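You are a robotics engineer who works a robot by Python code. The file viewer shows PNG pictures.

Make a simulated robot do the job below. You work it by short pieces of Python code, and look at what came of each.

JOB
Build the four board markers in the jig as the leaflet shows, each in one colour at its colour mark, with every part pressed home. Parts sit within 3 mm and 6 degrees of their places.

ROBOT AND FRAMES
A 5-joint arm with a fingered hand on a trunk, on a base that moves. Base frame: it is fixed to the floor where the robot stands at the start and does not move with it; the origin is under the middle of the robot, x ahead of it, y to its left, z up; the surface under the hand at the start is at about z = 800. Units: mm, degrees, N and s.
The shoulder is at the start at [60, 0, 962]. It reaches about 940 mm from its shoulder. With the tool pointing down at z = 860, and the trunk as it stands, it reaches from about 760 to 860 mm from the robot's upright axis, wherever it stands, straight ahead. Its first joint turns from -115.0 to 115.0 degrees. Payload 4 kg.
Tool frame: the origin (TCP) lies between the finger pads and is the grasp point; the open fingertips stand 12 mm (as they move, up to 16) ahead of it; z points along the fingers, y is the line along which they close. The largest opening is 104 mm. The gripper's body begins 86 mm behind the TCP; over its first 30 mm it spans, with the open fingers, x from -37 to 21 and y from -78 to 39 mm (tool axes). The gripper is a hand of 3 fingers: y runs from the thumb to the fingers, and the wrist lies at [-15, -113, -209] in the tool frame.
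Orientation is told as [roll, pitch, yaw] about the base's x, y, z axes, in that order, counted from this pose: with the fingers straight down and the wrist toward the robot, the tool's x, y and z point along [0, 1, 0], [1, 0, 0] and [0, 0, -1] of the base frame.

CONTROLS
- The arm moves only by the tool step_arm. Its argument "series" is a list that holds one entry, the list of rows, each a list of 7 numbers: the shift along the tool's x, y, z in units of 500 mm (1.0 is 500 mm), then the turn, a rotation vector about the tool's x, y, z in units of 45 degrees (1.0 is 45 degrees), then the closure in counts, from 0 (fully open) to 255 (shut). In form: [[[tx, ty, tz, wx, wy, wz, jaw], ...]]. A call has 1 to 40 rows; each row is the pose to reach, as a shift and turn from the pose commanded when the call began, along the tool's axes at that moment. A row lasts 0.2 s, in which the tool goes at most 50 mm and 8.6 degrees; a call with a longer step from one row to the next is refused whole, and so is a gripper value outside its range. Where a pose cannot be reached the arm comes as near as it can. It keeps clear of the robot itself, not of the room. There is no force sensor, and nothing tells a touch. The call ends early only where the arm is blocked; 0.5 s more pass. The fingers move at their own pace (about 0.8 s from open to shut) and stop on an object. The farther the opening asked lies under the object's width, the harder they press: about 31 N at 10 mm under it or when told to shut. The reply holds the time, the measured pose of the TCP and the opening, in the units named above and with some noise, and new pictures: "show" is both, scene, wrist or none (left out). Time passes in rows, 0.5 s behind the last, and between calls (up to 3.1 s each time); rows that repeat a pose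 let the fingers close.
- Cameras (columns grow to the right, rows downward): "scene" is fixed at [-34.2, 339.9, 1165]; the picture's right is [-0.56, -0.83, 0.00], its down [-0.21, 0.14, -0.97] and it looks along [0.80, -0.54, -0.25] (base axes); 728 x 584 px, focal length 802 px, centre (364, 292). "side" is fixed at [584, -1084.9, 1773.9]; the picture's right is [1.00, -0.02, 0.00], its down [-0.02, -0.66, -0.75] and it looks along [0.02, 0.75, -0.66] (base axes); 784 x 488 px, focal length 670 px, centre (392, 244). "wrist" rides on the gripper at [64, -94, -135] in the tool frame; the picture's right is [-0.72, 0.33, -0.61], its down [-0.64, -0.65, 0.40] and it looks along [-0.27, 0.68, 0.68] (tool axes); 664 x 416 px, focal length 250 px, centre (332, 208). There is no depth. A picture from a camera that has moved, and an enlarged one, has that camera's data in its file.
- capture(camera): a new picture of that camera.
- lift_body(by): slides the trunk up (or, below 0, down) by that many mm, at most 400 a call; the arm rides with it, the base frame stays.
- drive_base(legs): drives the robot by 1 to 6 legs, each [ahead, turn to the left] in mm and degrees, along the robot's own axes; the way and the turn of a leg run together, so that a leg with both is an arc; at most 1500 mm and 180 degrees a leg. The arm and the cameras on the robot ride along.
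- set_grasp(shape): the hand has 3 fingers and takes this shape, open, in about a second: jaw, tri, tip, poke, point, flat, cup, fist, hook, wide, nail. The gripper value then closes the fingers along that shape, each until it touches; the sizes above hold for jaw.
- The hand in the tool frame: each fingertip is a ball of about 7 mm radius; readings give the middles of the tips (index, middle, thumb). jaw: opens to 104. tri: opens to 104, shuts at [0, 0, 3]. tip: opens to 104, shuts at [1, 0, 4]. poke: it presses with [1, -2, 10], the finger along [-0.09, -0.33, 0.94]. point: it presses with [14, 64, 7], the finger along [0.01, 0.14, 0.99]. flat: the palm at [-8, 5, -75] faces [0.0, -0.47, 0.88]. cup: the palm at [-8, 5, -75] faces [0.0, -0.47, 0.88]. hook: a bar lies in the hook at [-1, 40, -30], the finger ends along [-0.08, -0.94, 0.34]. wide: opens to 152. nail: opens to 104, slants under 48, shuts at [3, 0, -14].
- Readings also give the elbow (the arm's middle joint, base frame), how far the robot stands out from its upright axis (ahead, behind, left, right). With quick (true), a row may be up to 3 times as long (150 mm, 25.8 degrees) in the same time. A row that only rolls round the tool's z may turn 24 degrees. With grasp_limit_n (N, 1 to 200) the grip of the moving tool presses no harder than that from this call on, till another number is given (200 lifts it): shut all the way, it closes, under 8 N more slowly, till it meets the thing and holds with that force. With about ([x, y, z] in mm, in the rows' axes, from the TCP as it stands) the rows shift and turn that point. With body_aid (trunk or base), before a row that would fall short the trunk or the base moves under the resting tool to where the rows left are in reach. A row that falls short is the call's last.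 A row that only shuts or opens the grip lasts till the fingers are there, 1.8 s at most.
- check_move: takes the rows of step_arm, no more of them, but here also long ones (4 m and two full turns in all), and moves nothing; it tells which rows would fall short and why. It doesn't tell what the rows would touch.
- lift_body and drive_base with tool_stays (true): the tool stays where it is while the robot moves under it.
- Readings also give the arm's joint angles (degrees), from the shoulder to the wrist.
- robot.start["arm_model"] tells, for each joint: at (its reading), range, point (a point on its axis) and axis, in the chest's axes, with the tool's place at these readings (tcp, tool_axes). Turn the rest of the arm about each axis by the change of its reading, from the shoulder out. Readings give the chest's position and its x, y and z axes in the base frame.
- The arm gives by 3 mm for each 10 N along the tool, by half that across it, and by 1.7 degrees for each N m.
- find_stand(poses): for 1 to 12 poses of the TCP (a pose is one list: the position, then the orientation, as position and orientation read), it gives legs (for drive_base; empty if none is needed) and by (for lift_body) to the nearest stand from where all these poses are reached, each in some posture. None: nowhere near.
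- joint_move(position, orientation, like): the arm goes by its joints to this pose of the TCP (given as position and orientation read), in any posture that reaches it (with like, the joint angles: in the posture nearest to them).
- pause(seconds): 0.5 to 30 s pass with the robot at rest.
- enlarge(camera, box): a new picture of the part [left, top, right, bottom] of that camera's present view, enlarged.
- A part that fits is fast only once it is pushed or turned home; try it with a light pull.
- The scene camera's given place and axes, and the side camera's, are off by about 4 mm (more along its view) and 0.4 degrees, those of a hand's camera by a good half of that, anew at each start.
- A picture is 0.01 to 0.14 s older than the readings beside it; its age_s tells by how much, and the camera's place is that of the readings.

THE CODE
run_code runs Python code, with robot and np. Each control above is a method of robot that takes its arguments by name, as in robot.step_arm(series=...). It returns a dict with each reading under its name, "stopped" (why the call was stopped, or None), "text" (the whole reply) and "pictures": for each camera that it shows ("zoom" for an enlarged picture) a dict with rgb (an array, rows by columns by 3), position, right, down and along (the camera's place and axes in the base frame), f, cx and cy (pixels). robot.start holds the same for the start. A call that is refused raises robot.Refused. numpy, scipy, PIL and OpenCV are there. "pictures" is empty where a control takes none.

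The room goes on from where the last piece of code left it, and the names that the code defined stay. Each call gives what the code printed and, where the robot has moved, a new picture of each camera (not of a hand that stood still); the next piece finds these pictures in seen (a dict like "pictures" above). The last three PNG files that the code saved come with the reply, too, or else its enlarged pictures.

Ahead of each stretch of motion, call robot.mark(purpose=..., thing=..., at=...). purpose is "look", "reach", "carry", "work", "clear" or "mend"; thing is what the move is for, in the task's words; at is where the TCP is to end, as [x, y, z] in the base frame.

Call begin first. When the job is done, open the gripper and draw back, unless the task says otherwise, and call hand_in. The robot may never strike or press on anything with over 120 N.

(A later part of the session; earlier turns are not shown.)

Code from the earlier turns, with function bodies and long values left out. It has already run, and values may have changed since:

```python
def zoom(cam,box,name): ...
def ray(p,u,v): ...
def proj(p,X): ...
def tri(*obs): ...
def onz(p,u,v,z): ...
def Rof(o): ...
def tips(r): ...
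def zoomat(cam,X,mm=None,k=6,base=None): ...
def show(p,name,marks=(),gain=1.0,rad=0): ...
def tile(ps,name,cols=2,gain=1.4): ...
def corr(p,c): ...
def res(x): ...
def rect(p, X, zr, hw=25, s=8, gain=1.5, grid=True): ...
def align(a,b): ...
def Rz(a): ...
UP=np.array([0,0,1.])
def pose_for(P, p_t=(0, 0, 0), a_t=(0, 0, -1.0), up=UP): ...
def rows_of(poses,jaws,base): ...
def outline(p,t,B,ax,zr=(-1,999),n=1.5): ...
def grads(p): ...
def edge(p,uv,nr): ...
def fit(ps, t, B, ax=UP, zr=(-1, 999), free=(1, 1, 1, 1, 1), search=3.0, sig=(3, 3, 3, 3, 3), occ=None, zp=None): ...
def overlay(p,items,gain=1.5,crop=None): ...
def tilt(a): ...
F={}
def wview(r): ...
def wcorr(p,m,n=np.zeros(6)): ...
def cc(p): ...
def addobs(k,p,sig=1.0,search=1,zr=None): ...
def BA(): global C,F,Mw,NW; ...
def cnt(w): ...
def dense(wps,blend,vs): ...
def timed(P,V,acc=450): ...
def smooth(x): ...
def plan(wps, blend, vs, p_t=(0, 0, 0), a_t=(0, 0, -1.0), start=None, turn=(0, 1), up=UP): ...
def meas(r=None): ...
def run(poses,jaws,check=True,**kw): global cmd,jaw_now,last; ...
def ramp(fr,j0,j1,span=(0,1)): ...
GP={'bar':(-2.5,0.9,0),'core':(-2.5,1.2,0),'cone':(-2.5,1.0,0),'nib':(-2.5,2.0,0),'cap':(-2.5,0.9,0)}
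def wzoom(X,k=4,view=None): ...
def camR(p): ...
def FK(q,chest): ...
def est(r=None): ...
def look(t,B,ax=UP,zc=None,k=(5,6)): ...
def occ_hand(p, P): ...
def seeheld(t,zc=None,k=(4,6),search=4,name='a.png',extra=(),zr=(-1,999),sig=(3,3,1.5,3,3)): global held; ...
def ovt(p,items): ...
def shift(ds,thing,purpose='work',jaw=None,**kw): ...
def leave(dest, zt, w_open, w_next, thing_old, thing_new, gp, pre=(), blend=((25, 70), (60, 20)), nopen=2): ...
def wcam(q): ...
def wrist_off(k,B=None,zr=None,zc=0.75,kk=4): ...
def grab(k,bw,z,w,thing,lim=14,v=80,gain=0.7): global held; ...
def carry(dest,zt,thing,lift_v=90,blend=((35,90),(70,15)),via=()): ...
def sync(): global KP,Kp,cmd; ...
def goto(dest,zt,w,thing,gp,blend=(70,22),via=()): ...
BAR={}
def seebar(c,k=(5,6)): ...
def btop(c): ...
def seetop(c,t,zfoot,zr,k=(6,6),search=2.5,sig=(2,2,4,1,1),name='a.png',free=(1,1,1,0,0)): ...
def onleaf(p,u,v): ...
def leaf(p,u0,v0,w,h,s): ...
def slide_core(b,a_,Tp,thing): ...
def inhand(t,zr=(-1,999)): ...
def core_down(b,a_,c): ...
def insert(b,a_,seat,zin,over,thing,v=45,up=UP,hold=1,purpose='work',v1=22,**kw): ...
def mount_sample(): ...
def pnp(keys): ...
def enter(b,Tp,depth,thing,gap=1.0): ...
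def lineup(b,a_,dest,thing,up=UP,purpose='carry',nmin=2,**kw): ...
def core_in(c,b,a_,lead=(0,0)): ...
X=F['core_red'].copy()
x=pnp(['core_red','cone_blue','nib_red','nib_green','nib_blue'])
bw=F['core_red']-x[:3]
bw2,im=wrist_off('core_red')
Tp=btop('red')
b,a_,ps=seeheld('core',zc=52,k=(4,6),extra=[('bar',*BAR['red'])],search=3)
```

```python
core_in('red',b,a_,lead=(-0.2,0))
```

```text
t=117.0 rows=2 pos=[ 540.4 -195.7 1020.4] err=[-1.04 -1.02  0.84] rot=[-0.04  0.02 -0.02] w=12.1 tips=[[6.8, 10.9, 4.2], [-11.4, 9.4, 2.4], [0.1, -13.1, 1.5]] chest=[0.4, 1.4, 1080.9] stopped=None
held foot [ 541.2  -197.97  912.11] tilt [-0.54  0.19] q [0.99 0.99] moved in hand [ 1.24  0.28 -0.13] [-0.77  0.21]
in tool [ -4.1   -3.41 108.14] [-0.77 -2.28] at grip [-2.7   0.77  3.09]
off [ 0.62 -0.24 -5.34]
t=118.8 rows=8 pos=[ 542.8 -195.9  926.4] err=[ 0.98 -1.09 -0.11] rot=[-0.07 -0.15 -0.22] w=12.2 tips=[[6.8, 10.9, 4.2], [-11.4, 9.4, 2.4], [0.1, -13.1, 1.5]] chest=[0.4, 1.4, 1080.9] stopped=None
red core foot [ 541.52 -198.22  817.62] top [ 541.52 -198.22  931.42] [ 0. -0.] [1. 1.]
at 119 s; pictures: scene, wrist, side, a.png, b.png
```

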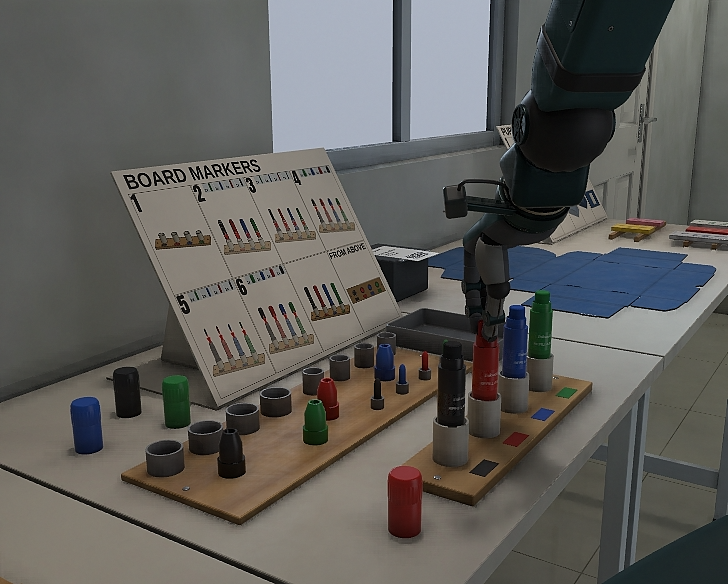

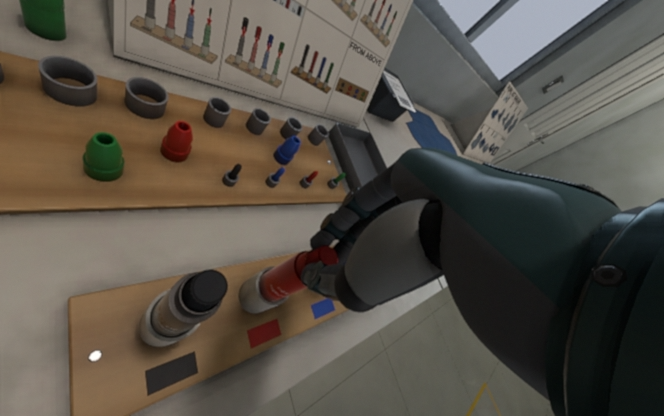

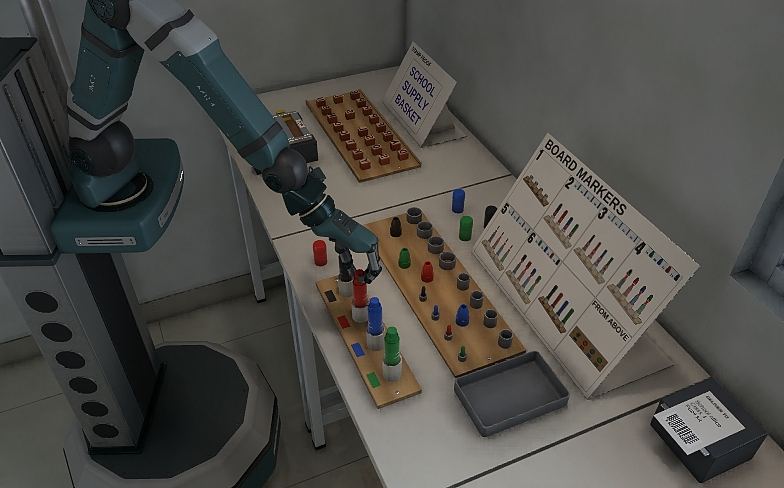

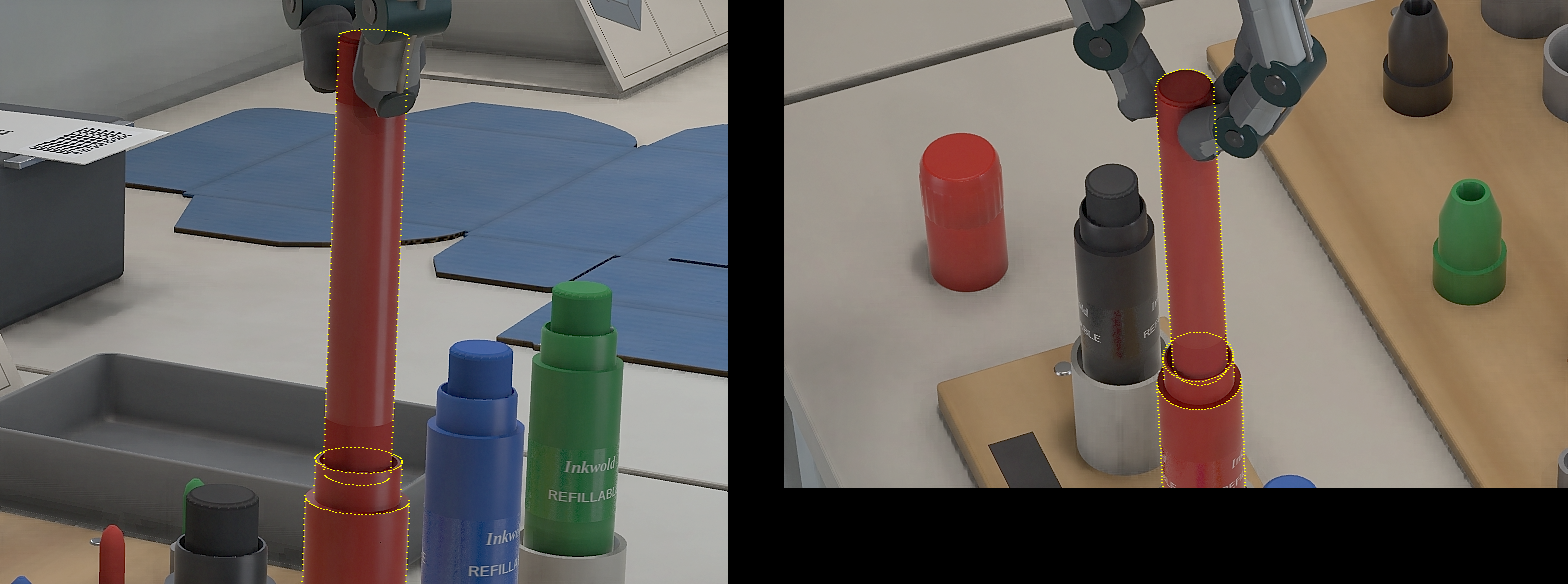

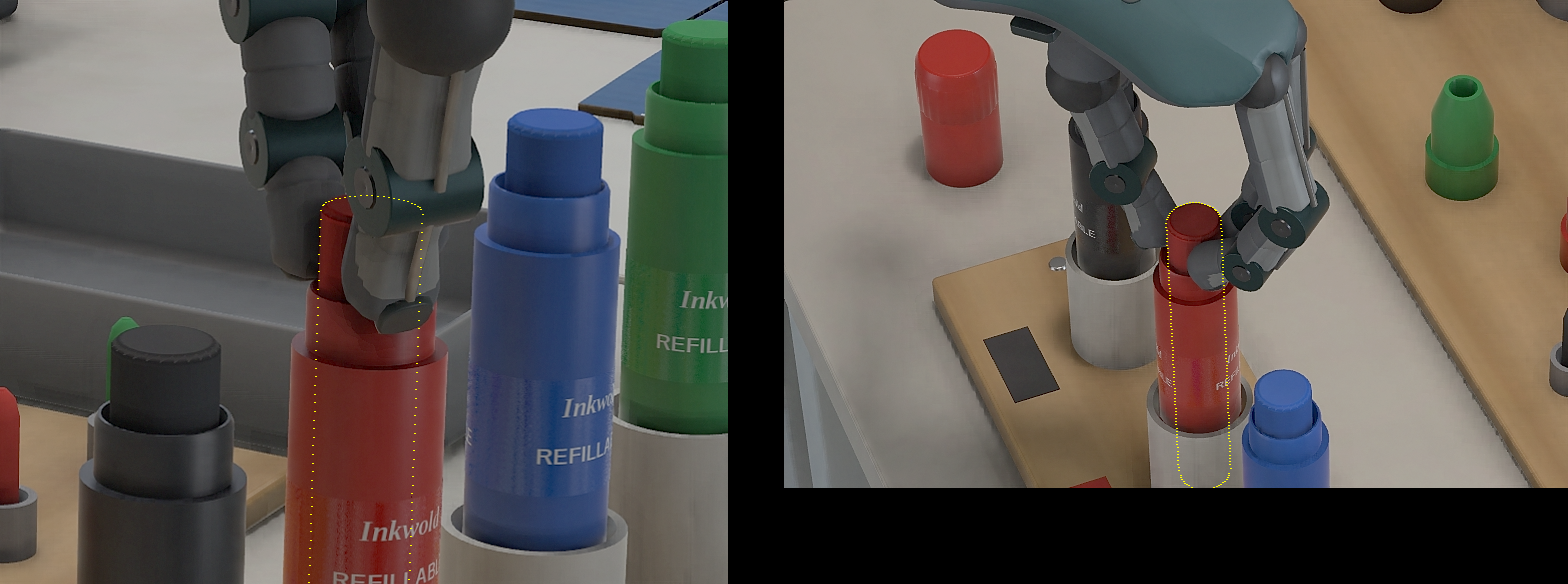

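```python
GP['cone']=(-1.6,0.2,0)
X=F['cone_red'].copy();X[2]=866
leave(X,966,32,34,'red ink core','red cone',GP['cone'],blend=((16,50),(75,75)))
x=pnp(['cone_red','cone_green','cone_black','cone_blue','nib_black','nib_blue','cap_green','cap_blue']);bw=F['cone_red']-x[:3]
bw2,im=wrist_off('cone_red',zc=0.5)
b,a_,ps=seetop('red','core',815.5,(106,999),name='b.png')
for c in('black','red','blue','green'):seebar(c)
tile([im]+[ovt(p,[('cone',F['cone_red'],UP)]) for p in look('cone',F['cone_red'],zc=45,k=(6,6))[:1]],'a.png',2,1)
```

```text
t=120.0 rows=1 pos=[ 541.6 -195.7  926.5] err=[-0.22 -0.89 -0.01] rot=[-0.03 -0.06 -0.22] w=32.5 tips=[[6.7, 22.8, 4.0], [-10.6, 22.8, 4.1], [-0.8, -24.5, 2.1]] chest=[0.5, 1.3, 1080.9] stopped=None
t=122.7 rows=11 pos=[676.1 -89.6 865.7] err=[ 0.4  -0.01 -0.3 ] rot=[0.03 0.2  0.07] w=31.2 tips=[[5.4, 24.4, 4.0], [-10.9, 24.5, 3.7], [0.0, -25.3, 3.4]] chest=[0.6, 1.3, 1080.9] stopped=None
sync [ 0.47  0.48  0.2  -0.01  0.15  0.07] -> [0.07 0.11 0.05 0.   0.01 0.  ]
Traceback (most recent call last):
  File "code65", line 4, in <module>
    x=pnp(['cone_red','cone_green','cone_black','cone_blue','nib_black','nib_blue','cap_green','cap_blue']);bw=F['cone_red']-x[:3]
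  File "code53", line 12, in pnp
    q=wcam(zoomat('wrist',X,k=4,base=base));bb,aa,g=fit([q],t,F[k],zr=ZR.get(t,(-1,999)),free=(1,1,1,0,0),search=3,sig=(3,3,3,1,1),occ=occ_hand)
                                                    ~~~^^^^^^^^^^^^^^^^^^^^^^^^^^^^^^^^^^^^^^^^^^^^^^^^^^^^^^^^^^^^^^^^^^^^^^^^^^^^^^^^^^^^^^^^^
  File "code11", line 60, in fit
    w=search*1.5+3;tb=[q for q in tables(x,w) if q];J=np.concatenate([q[2] for q in tb]);E=np.concatenate([np.tanh(q[1]/0.015) for q in tb]);s=tb[0][0];idx=np.arange(len(J))
                                                      ~~~~~~~~~~~~~~^^^^^^^^^^^^^^^^^^^^
ValueError: need at least one array to concatenate
at 123 s; pictures: scene, wrist, side, 461_zoom.png, 462_zoom.png, 463_zoom.png
```

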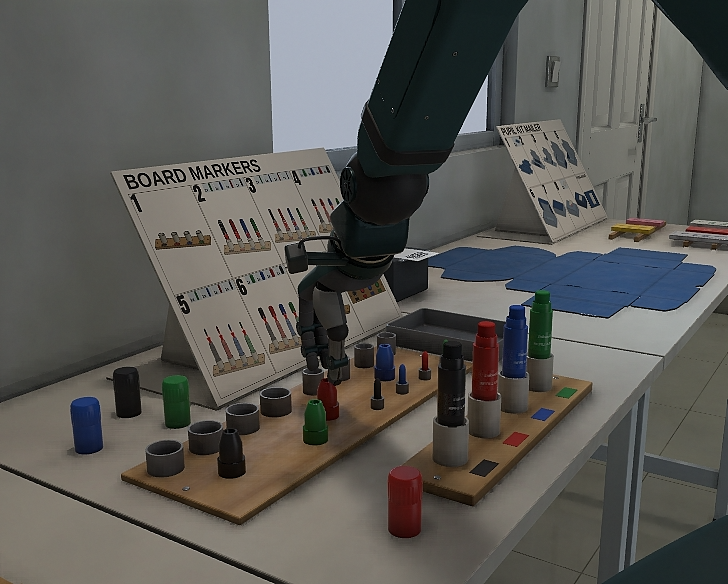

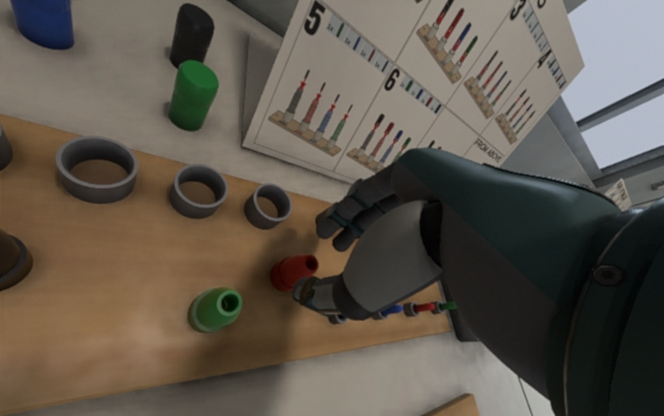

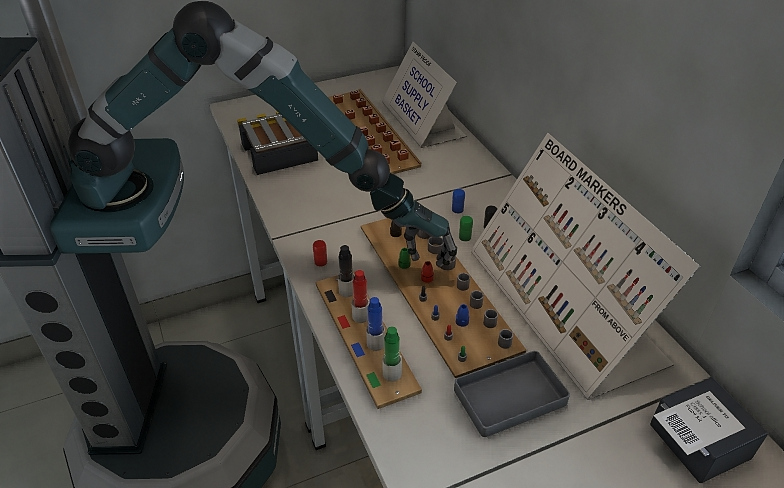

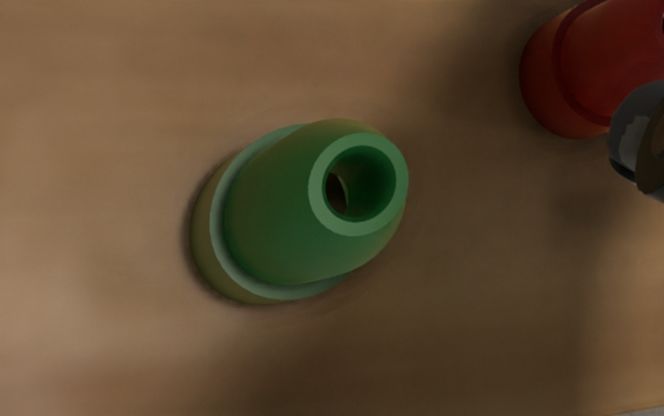

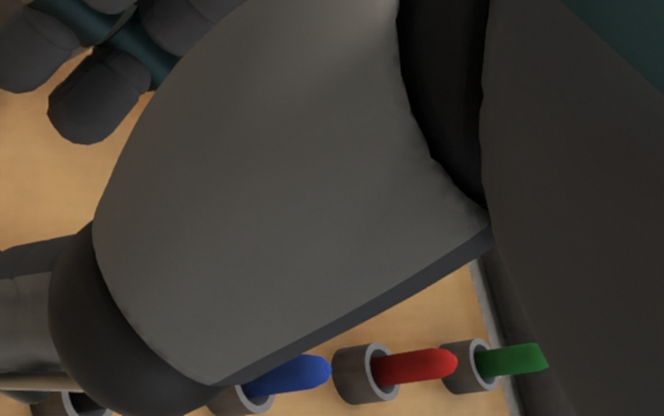

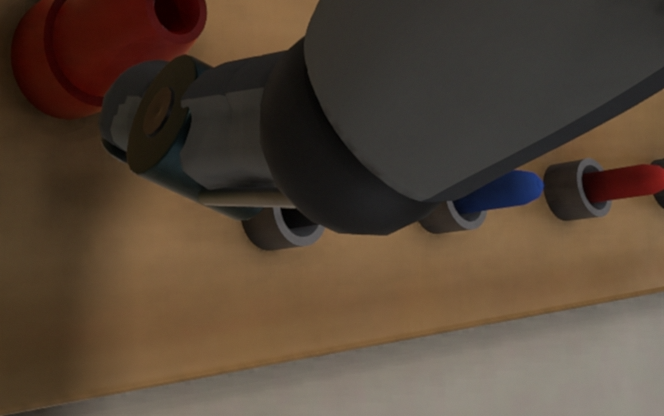

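```python
x=pnp(['cone_red','cone_green','cap_green','cap_black']);bw=F['cone_red']-x[:3]
bw2,im=wrist_off('cone_red',zc=0.5)
b,a_,ps=seetop('red','core',815.5,(106,999),name='b.png')
for c in('black','red','blue','green'):seebar(c)
tile([im]+[ovt(p,[('cone',F['cone_red'],UP)]) for p in look('cone',F['cone_red'],zc=45,k=(6,6))[:1]],'a.png',2,1)
```

```text
pnp 4 true minus read [-0.14 -0.13  0.18  0.03 -0.02  0.03] rms 0.11 true minus cmd [0.26 0.25 0.33] given cam - true [ 1.02  0.47 -0.47]
wrist sees cone_red off [ 0.25 -0.05 -0.  ] [0.76] in tool [-2.17  0.07  0.  ] mount [  64.01  -94.93 -136.17] [  64.37  -94.19 -135.89]
red core foot [ 541.59 -198.24  815.64] top [ 541.59 -198.24  929.44] [0. 0.] [1.   0.94]
black barrel top [ 512.13 -128.4   917.63] foot off [-0.01  0.18 -0.94] [-0.04  0.14] [0.7  0.63]
red barrel top [ 541.17 -197.92  917.74] foot off [-0.41  0.79 -0.81] [ 0.3  -0.28] [0.66 0.58]
blue barrel top [ 569.1  -267.16  917.74] foot off [-0.35 -0.32 -0.81] [-0.08  0.32] [0.62 0.64]
green barrel top [ 597.77 -336.45  917.82] foot off [-0.11 -0.1  -0.73] [-0.2  0.2] [0.65 0.6 ]
at 123 s; pictures: b.png, a.png
```

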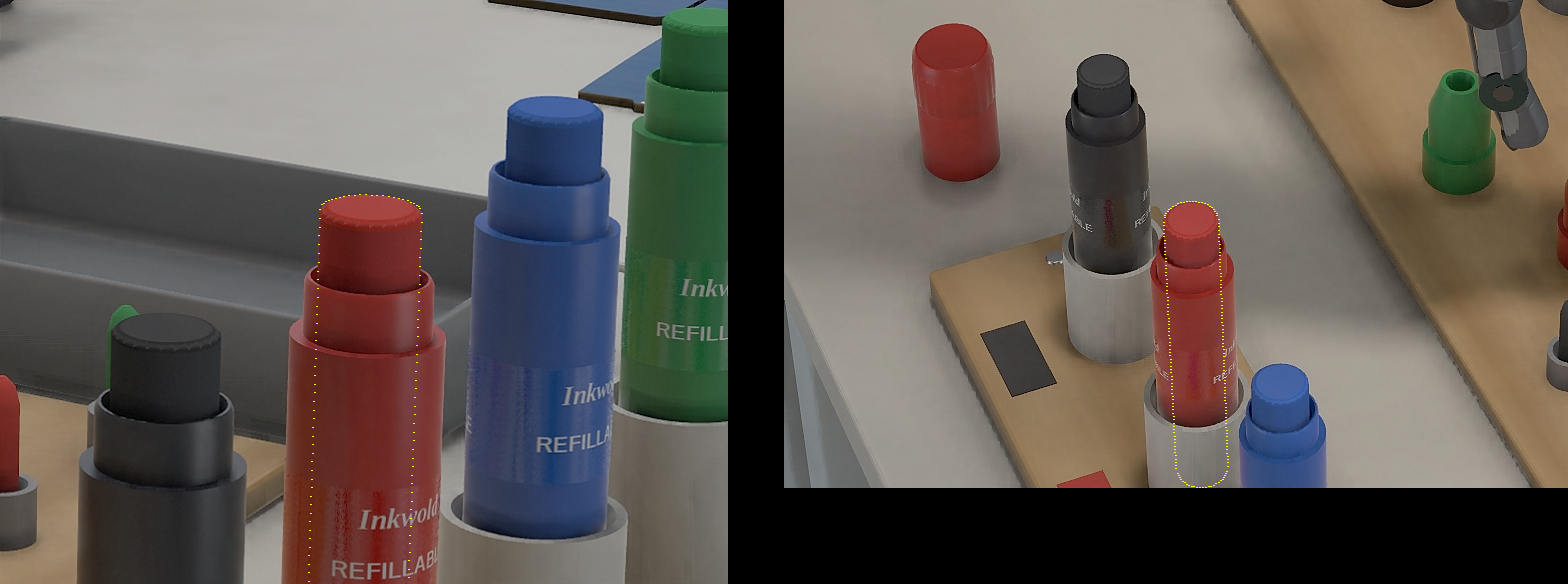

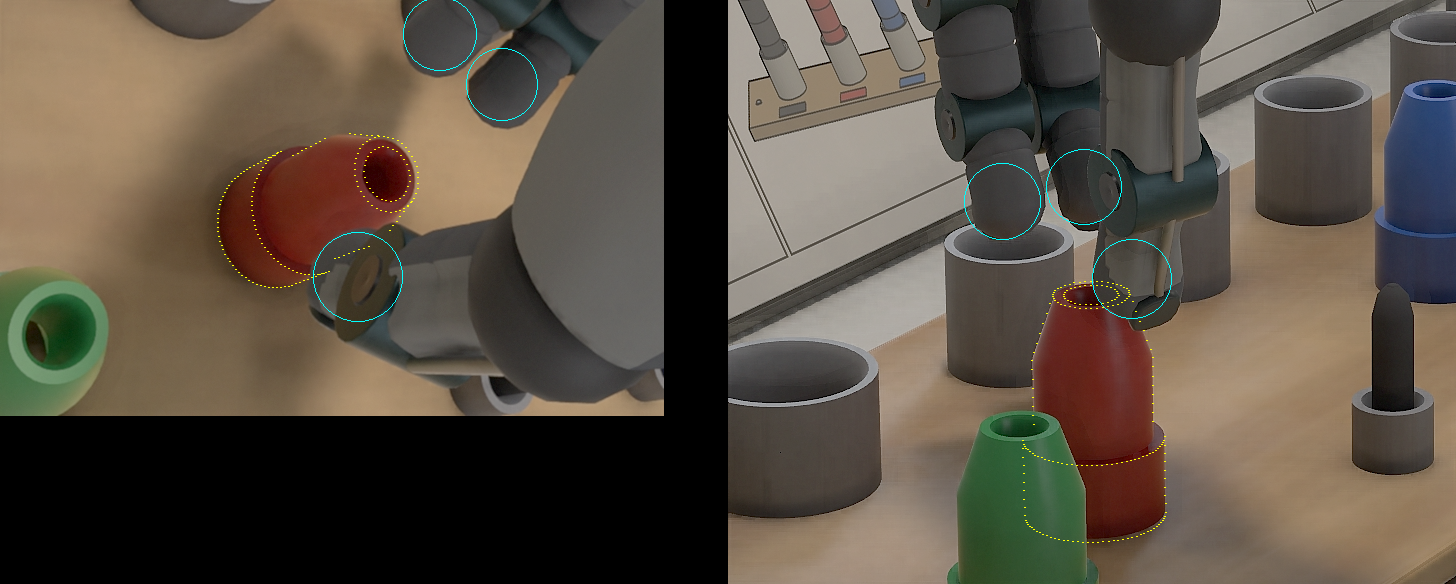

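```python
grab('cone_red',(bw+bw2)/2,834.5,13.5,'red cone',lim=14,gain=0.6)
Tp=btop('red')
carry([Tp[0],Tp[1],934.5],955,'red cone',lift_v=150,blend=((105,70),(45,14)))
def seecone(c,zr=(-1,999),search=3,name='a.png'):
    Tp=btop(c);b,a_,ps=seeheld('cone',zc=10,k=(6,6),extra=[('bar',*BAR[c])],zr=zr,search=search,sig=(2,2,1.5,3,3),name=name);print('off',b-Tp,'over seat',b[2]-907.5);return b,a_,ps
b,a_,ps=seecone('red')
```

```text
correction [-0.19 -0.31]
t=124.8 rows=5 pos=[676.3 -90.1 835.2] err=[ 0.73 -0.31  0.7 ] rot=[0.03 0.2  0.09] w=16.5 tips=[[5.8, 14.6, 4.5], [-11.1, 14.0, 2.5], [-0.6, -14.7, 3.0]] chest=[0.6, 1.4, 1080.9] stopped=None
t=127.5 rows=11 pos=[ 541.7 -198.3  960.2] err=[ 0.07 -1.92 -0.99] rot=[ 0.14 -0.17 -0.25] w=16.5 tips=[[5.8, 14.6, 4.5], [-11.1, 14.0, 2.5], [1.1, -16.1, 3.9]] chest=[0.6, 1.3, 1080.9] stopped=None
sync [ 0.29 -0.99 -1.17  0.08 -0.15 -0.24] -> [ 0.05 -0.18 -0.3   0.01 -0.02 -0.02]
held foot [ 540.83 -199.19  933.81] tilt [ 1.97 -0.59] q [0.78 0.78] moved in hand [-0.69 -0.31  0.48] [ 2.12 -0.51]
in tool [-2.17 -0.3  26.2 ] [-0.39 -2.14] at grip [-2.01  0.57  3.02]
off [-0.34 -1.26 16.07] over seat 26.306528224792032
at 127 s; pictures: scene, wrist, side, a.png
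```

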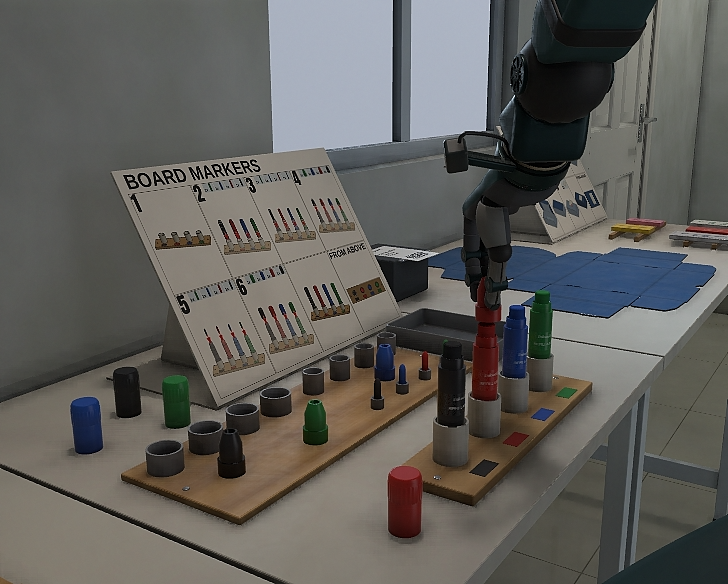

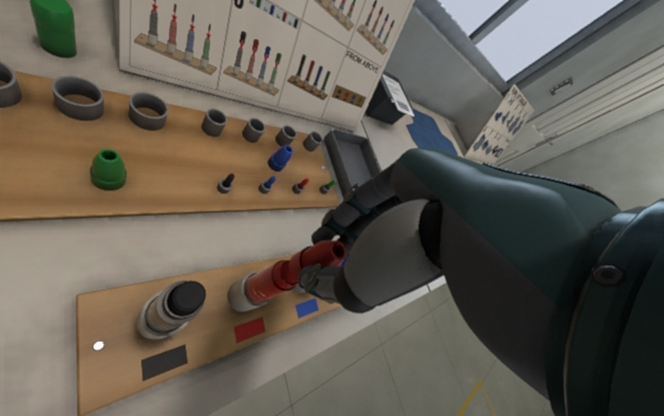

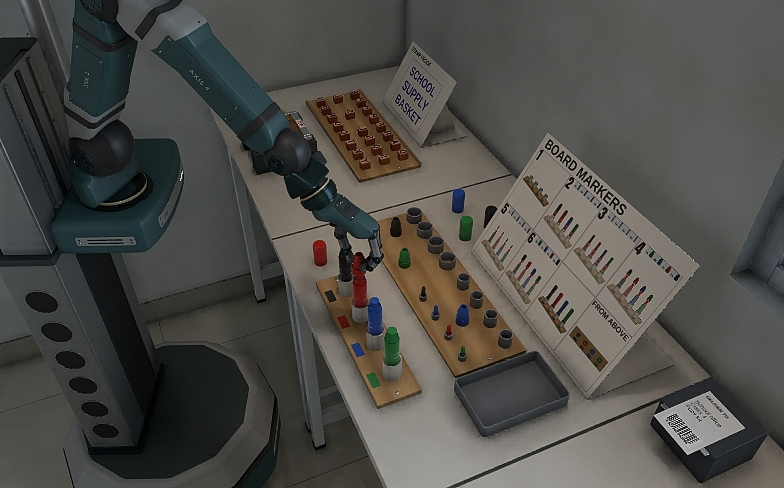

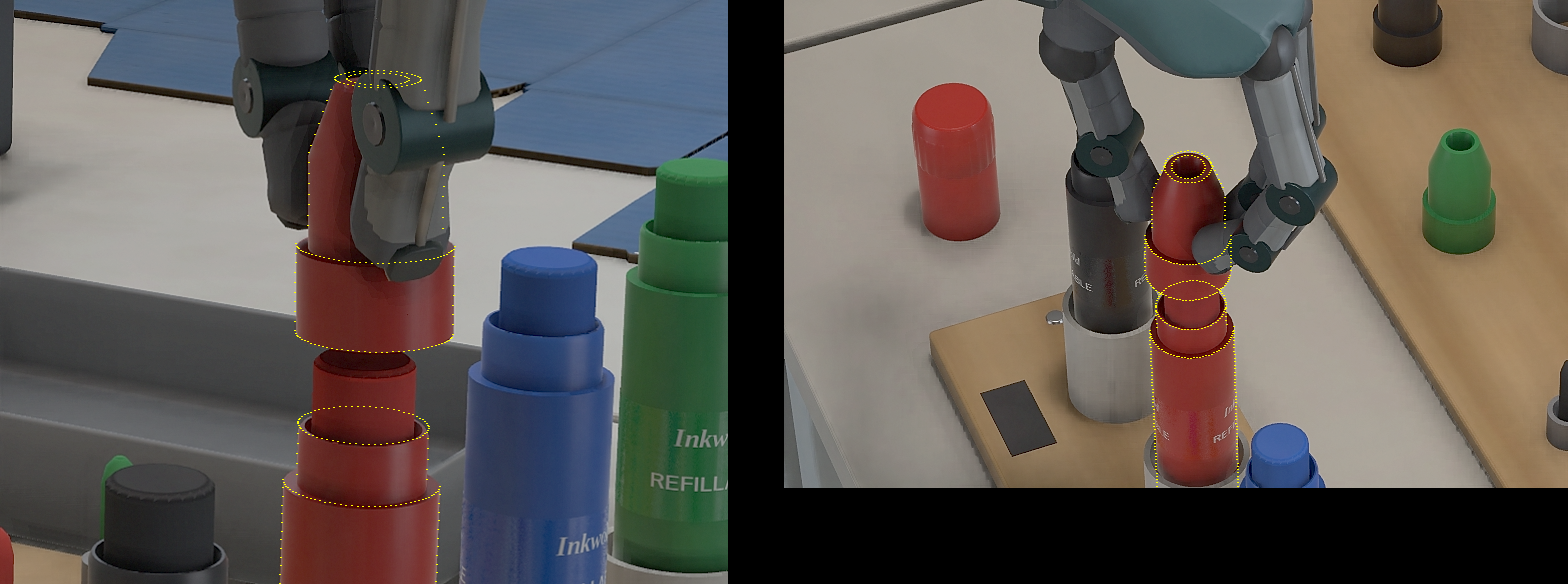

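```python
insert(b,a_,[Tp[0],Tp[1],920],10.5,0,'red cone',v=40,purpose='carry')
b,a_,ps=seecone('red')
```

```text
t=128.4 rows=3 pos=[ 540.1 -194.7  948.2] err=[-1.    0.31  1.14] rot=[-0.17 -0.19  0.01] w=16.1 tips=[[6.2, 13.7, 3.7], [-11.1, 14.0, 2.5], [1.1, -16.1, 3.9]] chest=[0.5, 1.3, 1080.9] stopped=None
held foot [ 540.07 -198.34  922.03] tilt [0.19 1.86] q [0.77 0.76] moved in hand [-0.01 -1.49  0.23] [0.21 1.63]
in tool [-3.53  0.31 25.99] [-1.97 -1.66] at grip [-2.74  0.98  3.02]
off [-1.1  -0.41  4.28] over seat 14.525801044474179
at 128 s; pictures: scene, wrist, side, a.png
```

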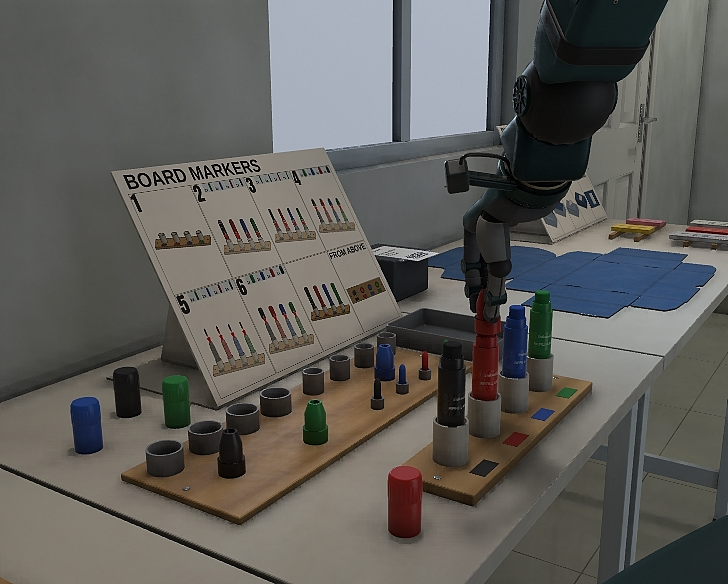

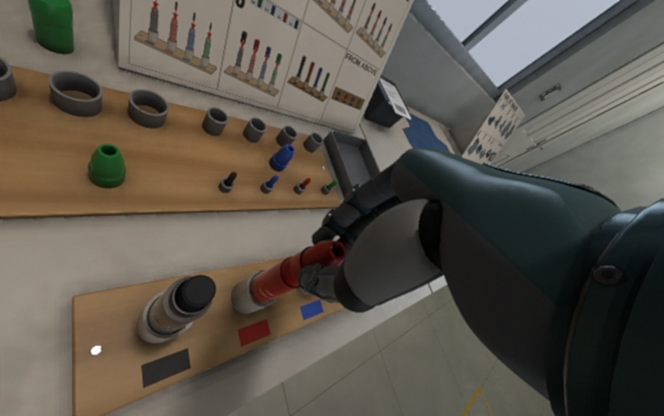

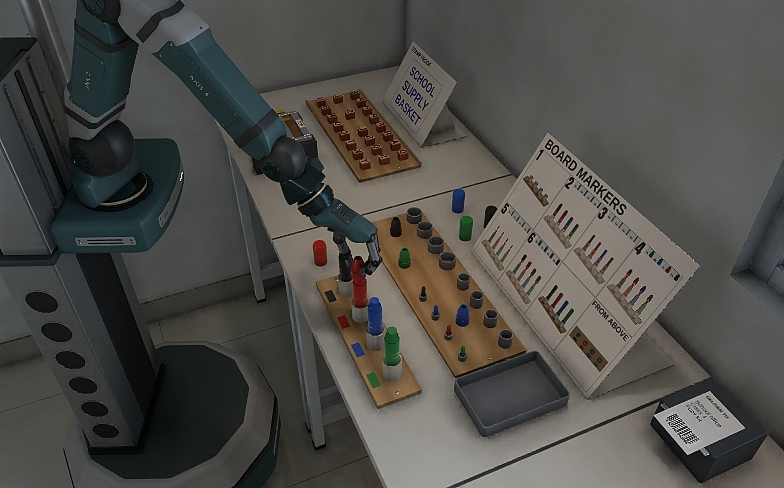

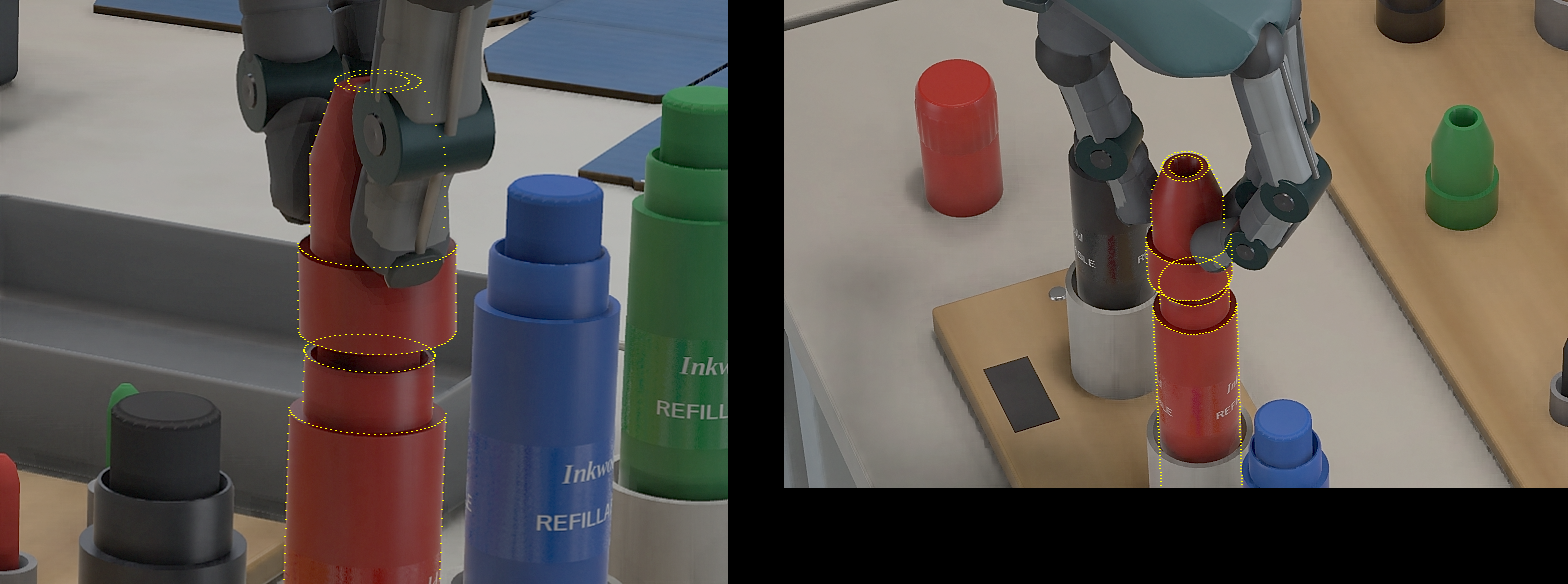

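```python
insert(b,a_,[Tp[0],Tp[1],907.5],11.5,2,'red cone',v=25,v1=12)
b,a_,ps=seecone('red',search=4)
```

```text
t=129.9 rows=5 pos=[ 543.3 -197.1  931.2] err=[ 1.08 -1.64  0.56] rot=[-0.28 -0.    0.18] w=16.8 tips=[[6.2, 13.7, 3.7], [-11.5, 12.8, 2.9], [-0.2, -17.0, 3.6]] chest=[0.3, 1.4, 1080.9] stopped=None
held foot [ 542.28 -198.07  907.15] tilt [ 0.76 -0.09] q [0.83 0.73] moved in hand [-0.69  0.81  1.56] [ 0.64 -0.15]
in tool [-3.06 -0.63 24.42] [-2.13 -2.3 ] at grip [-2.27  0.23  3.03]
off [  1.11  -0.15 -10.6 ] over seat -0.3544412878575258
at 130 s; pictures: scene, wrist, side, a.png
```

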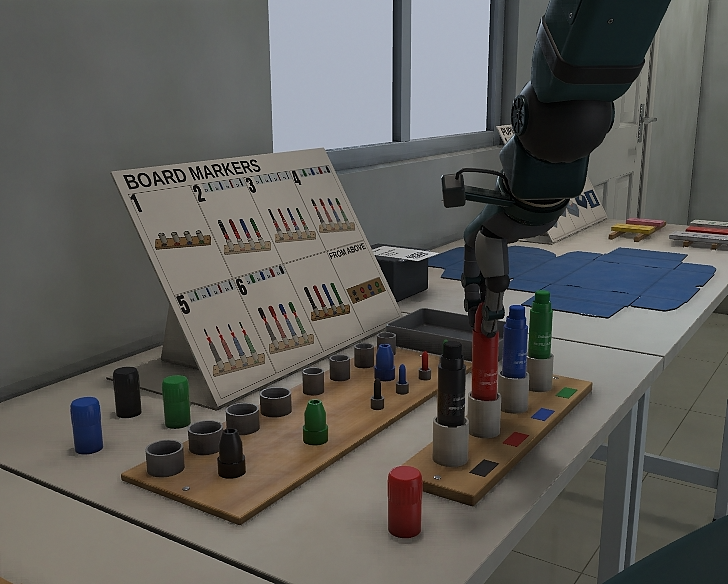

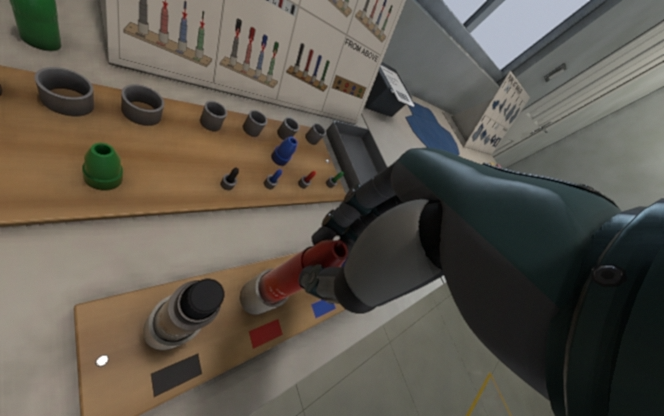

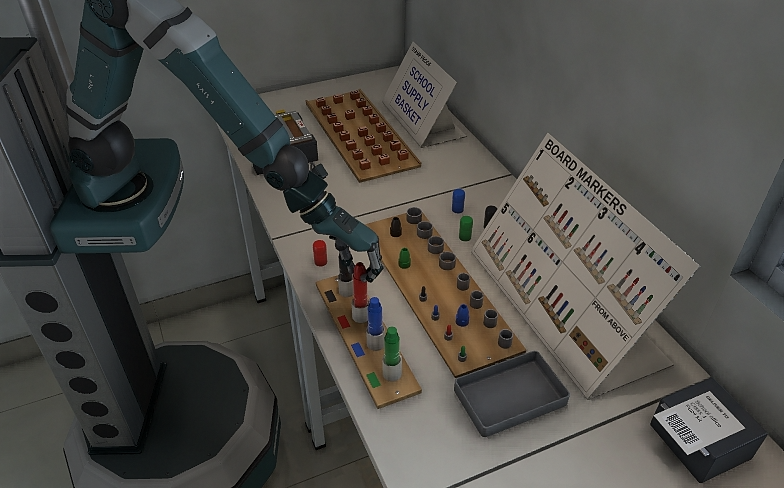

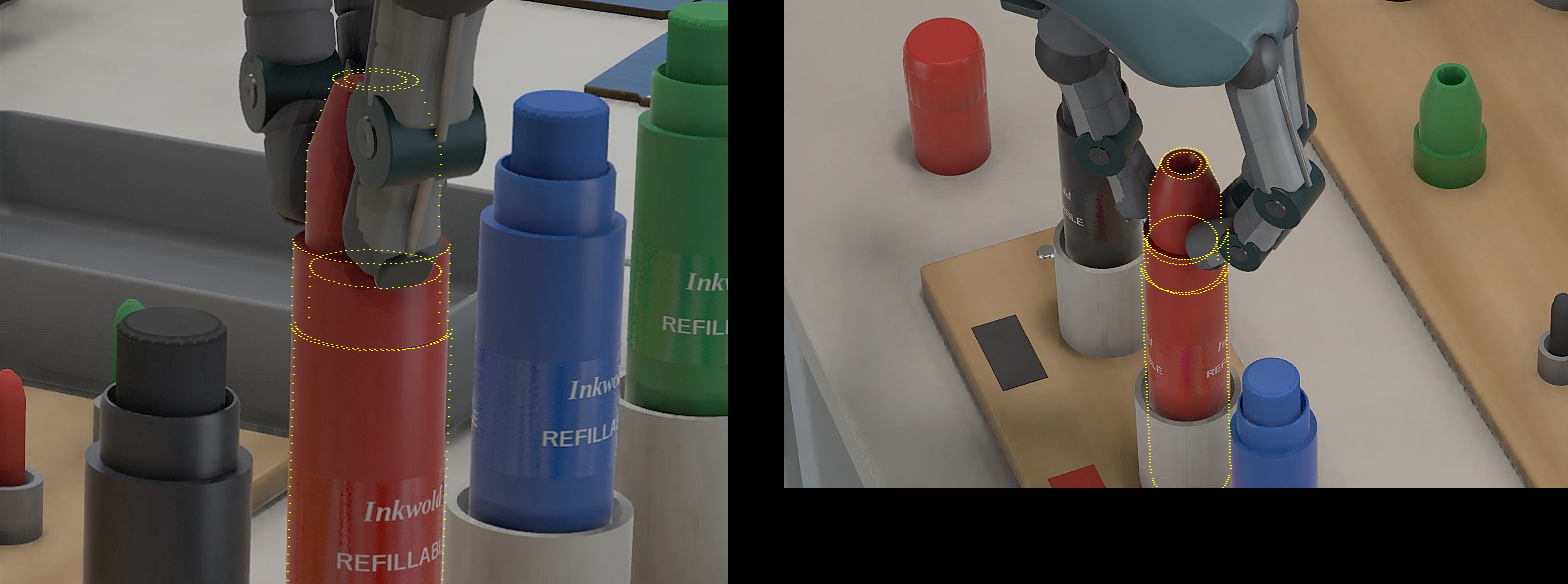

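```python
shift([-3,-6,-6,0,4.5],'red cone')
def pulled(c):
    ps=look('bar',BAR[c][0],zc=85,k=(5,6));tile(ps,'b.png',2,1.6);return ps
b,a_,ps=seecone('red',search=3)
ps2=pulled('red')
```

```text
t=131.3 rows=5 pos=[ 540.8 -197.5  937.4] err=[-1.42 -2.04  2.26] rot=[-0.06 -0.    0.28] w=16.4 tips=[[6.2, 13.7, 3.7], [-10.9, 14.5, 2.3], [-0.2, -15.2, 3.4]] chest=[0.4, 1.4, 1080.7] stopped=None
held foot [ 540.36 -197.67  911.15] tilt [ 0.23 -0.5 ] q [0.87 0.73] moved in hand [ 0.51  0.06 -1.36] [-0.59 -0.31]
in tool [-2.83 -0.24 25.8 ] [-1.59 -1.91] at grip [-2.2   0.52  3.02]
off [-0.81  0.26 -6.59] over seat 3.648048544380231
at 131 s; pictures: scene, wrist, side, a.png, b.png
```

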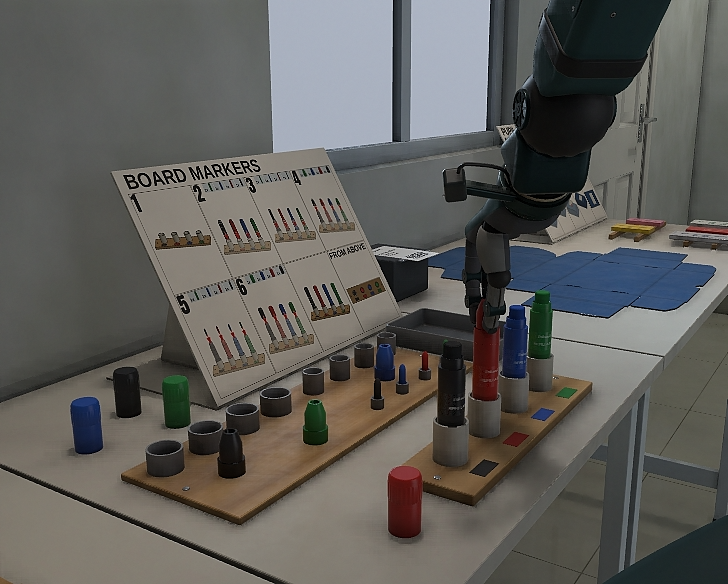

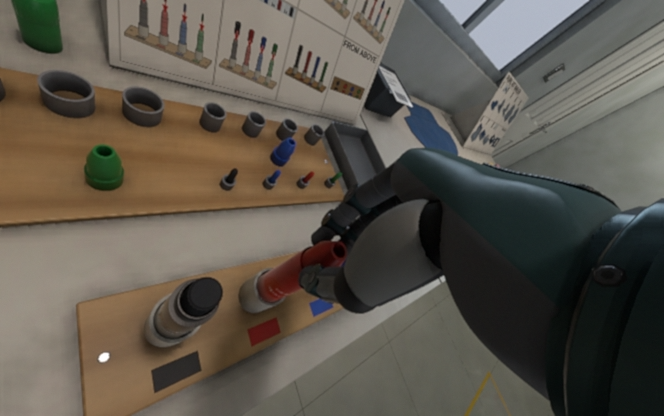

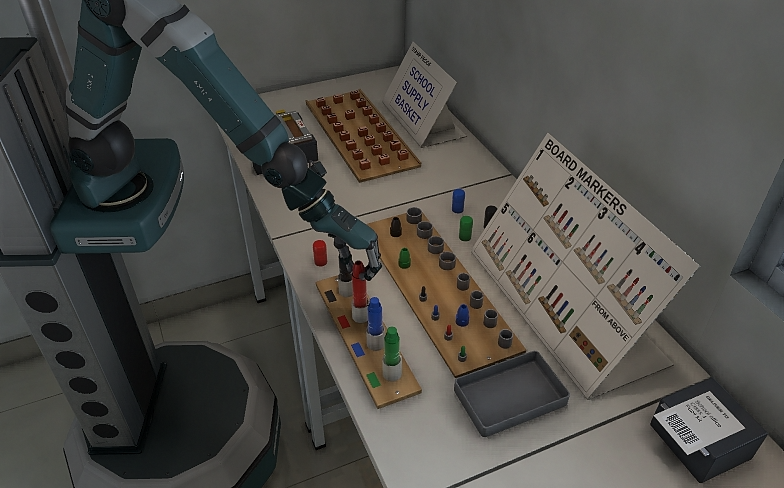

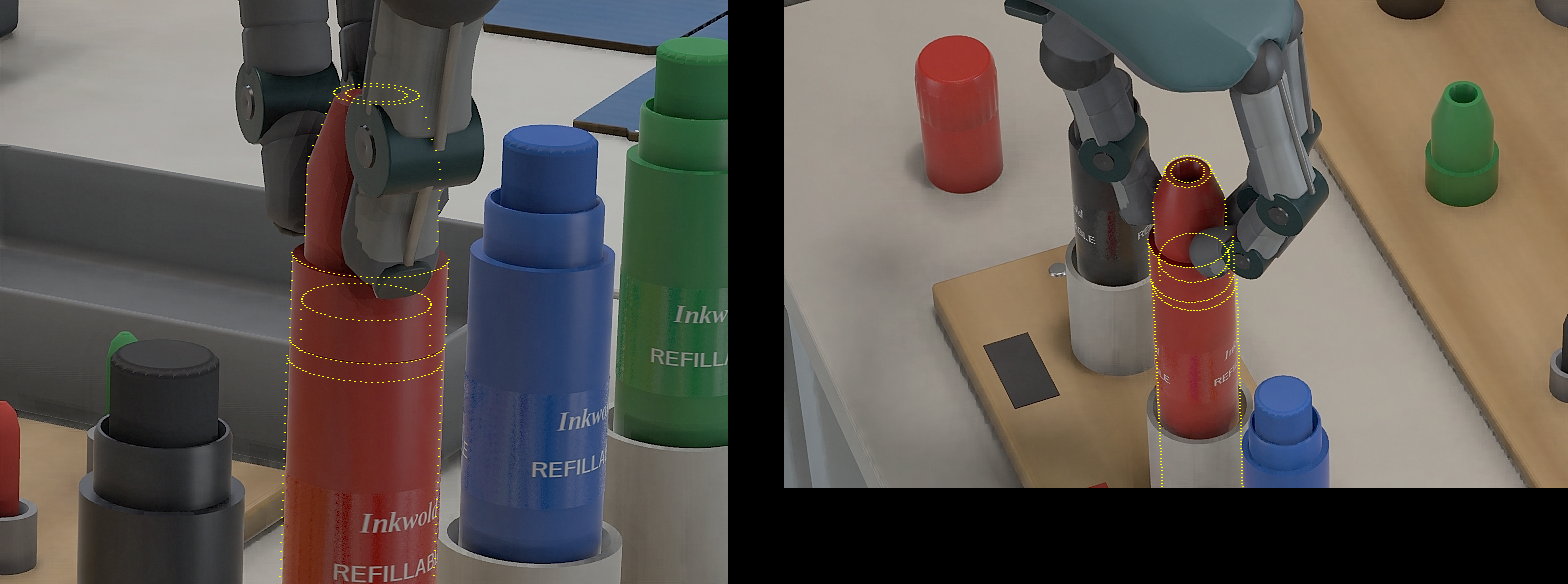

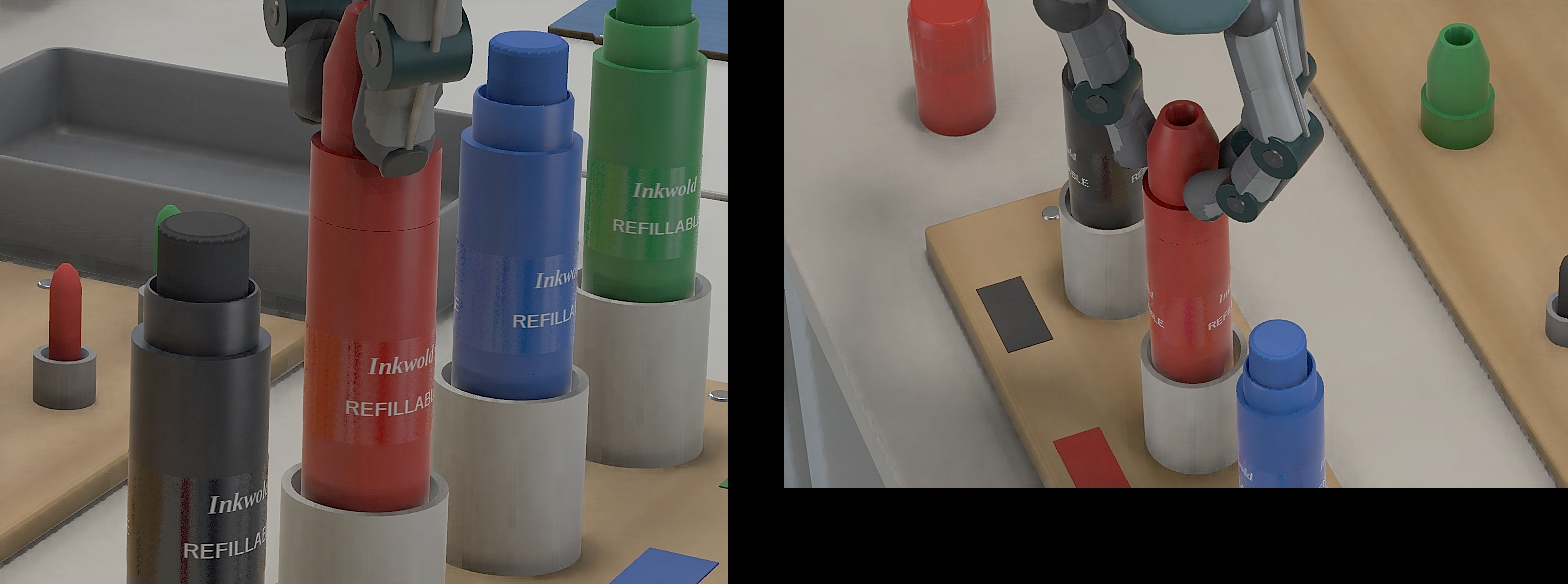

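```python
X=F['cone_green'].copy();X[2]=866
leave(X,984,36,34,'red cone','green cone',GP['cone'],pre=(-4.5,),blend=((16,45),(75,85)))
x=pnp(['cone_green','cone_black','cap_green','cap_blue']);bw=F['cone_green']-x[:3]
bw2,im=wrist_off('cone_green',zc=0.5)
b,a_,ps=seetop('red','cone',907.3,(-1,999),name='b.png')
ps=seebar('green')
```

```text
t=132.9 rows=2 pos=[ 540.8 -197.4  931.8] err=[-1.42 -1.94  1.16] rot=[-0.24  0.09  0.18] w=35.7 tips=[[5.9, 25.8, 4.4], [-11.1, 25.5, 3.8], [-0.2, -25.8, 2.7]] chest=[0.5, 1.3, 1080.9] stopped=None
t=135.7 rows=12 pos=[629.4 -48.  865.7] err=[-0.8  -0.76 -0.3 ] rot=[ 0.02  0.2  -0.05] w=34.6 tips=[[5.4, 23.5, 3.7], [-11.4, 23.7, 3.8], [-0.4, -24.9, 3.0]] chest=[0.5, 1.4, 1080.9] stopped=None
sync [-0.77  0.13  0.1  -0.01  0.2  -0.  ] -> [-0.19  0.03  0.02  0.    0.02  0.  ]
pnp 4 true minus read [ 0.19 -0.28  0.21  0.    0.03  0.  ] rms 0.16 true minus cmd [-0.38 -0.17  0.29] given cam - true [-1.87 -1.1  -0.97]
wrist sees cone_green off [ 0.03  0.13 -0.  ] [0.75] in tool [-1.52  0.99 -0.  ] mount [  63.89  -95.04 -136.11] [  62.34  -96.48 -135.4 ]
red cone foot [ 540.5  -197.9   906.96] top [ 540.5  -197.9   949.96] [ 0. -0.] [0.62 0.76]
green barrel top [ 597.75 -336.44  917.82] foot off [-0.08 -0.13 -0.73] [-0.22  0.23] [0.65 0.59]
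at 136 s; pictures: scene, wrist, side, b.png
```

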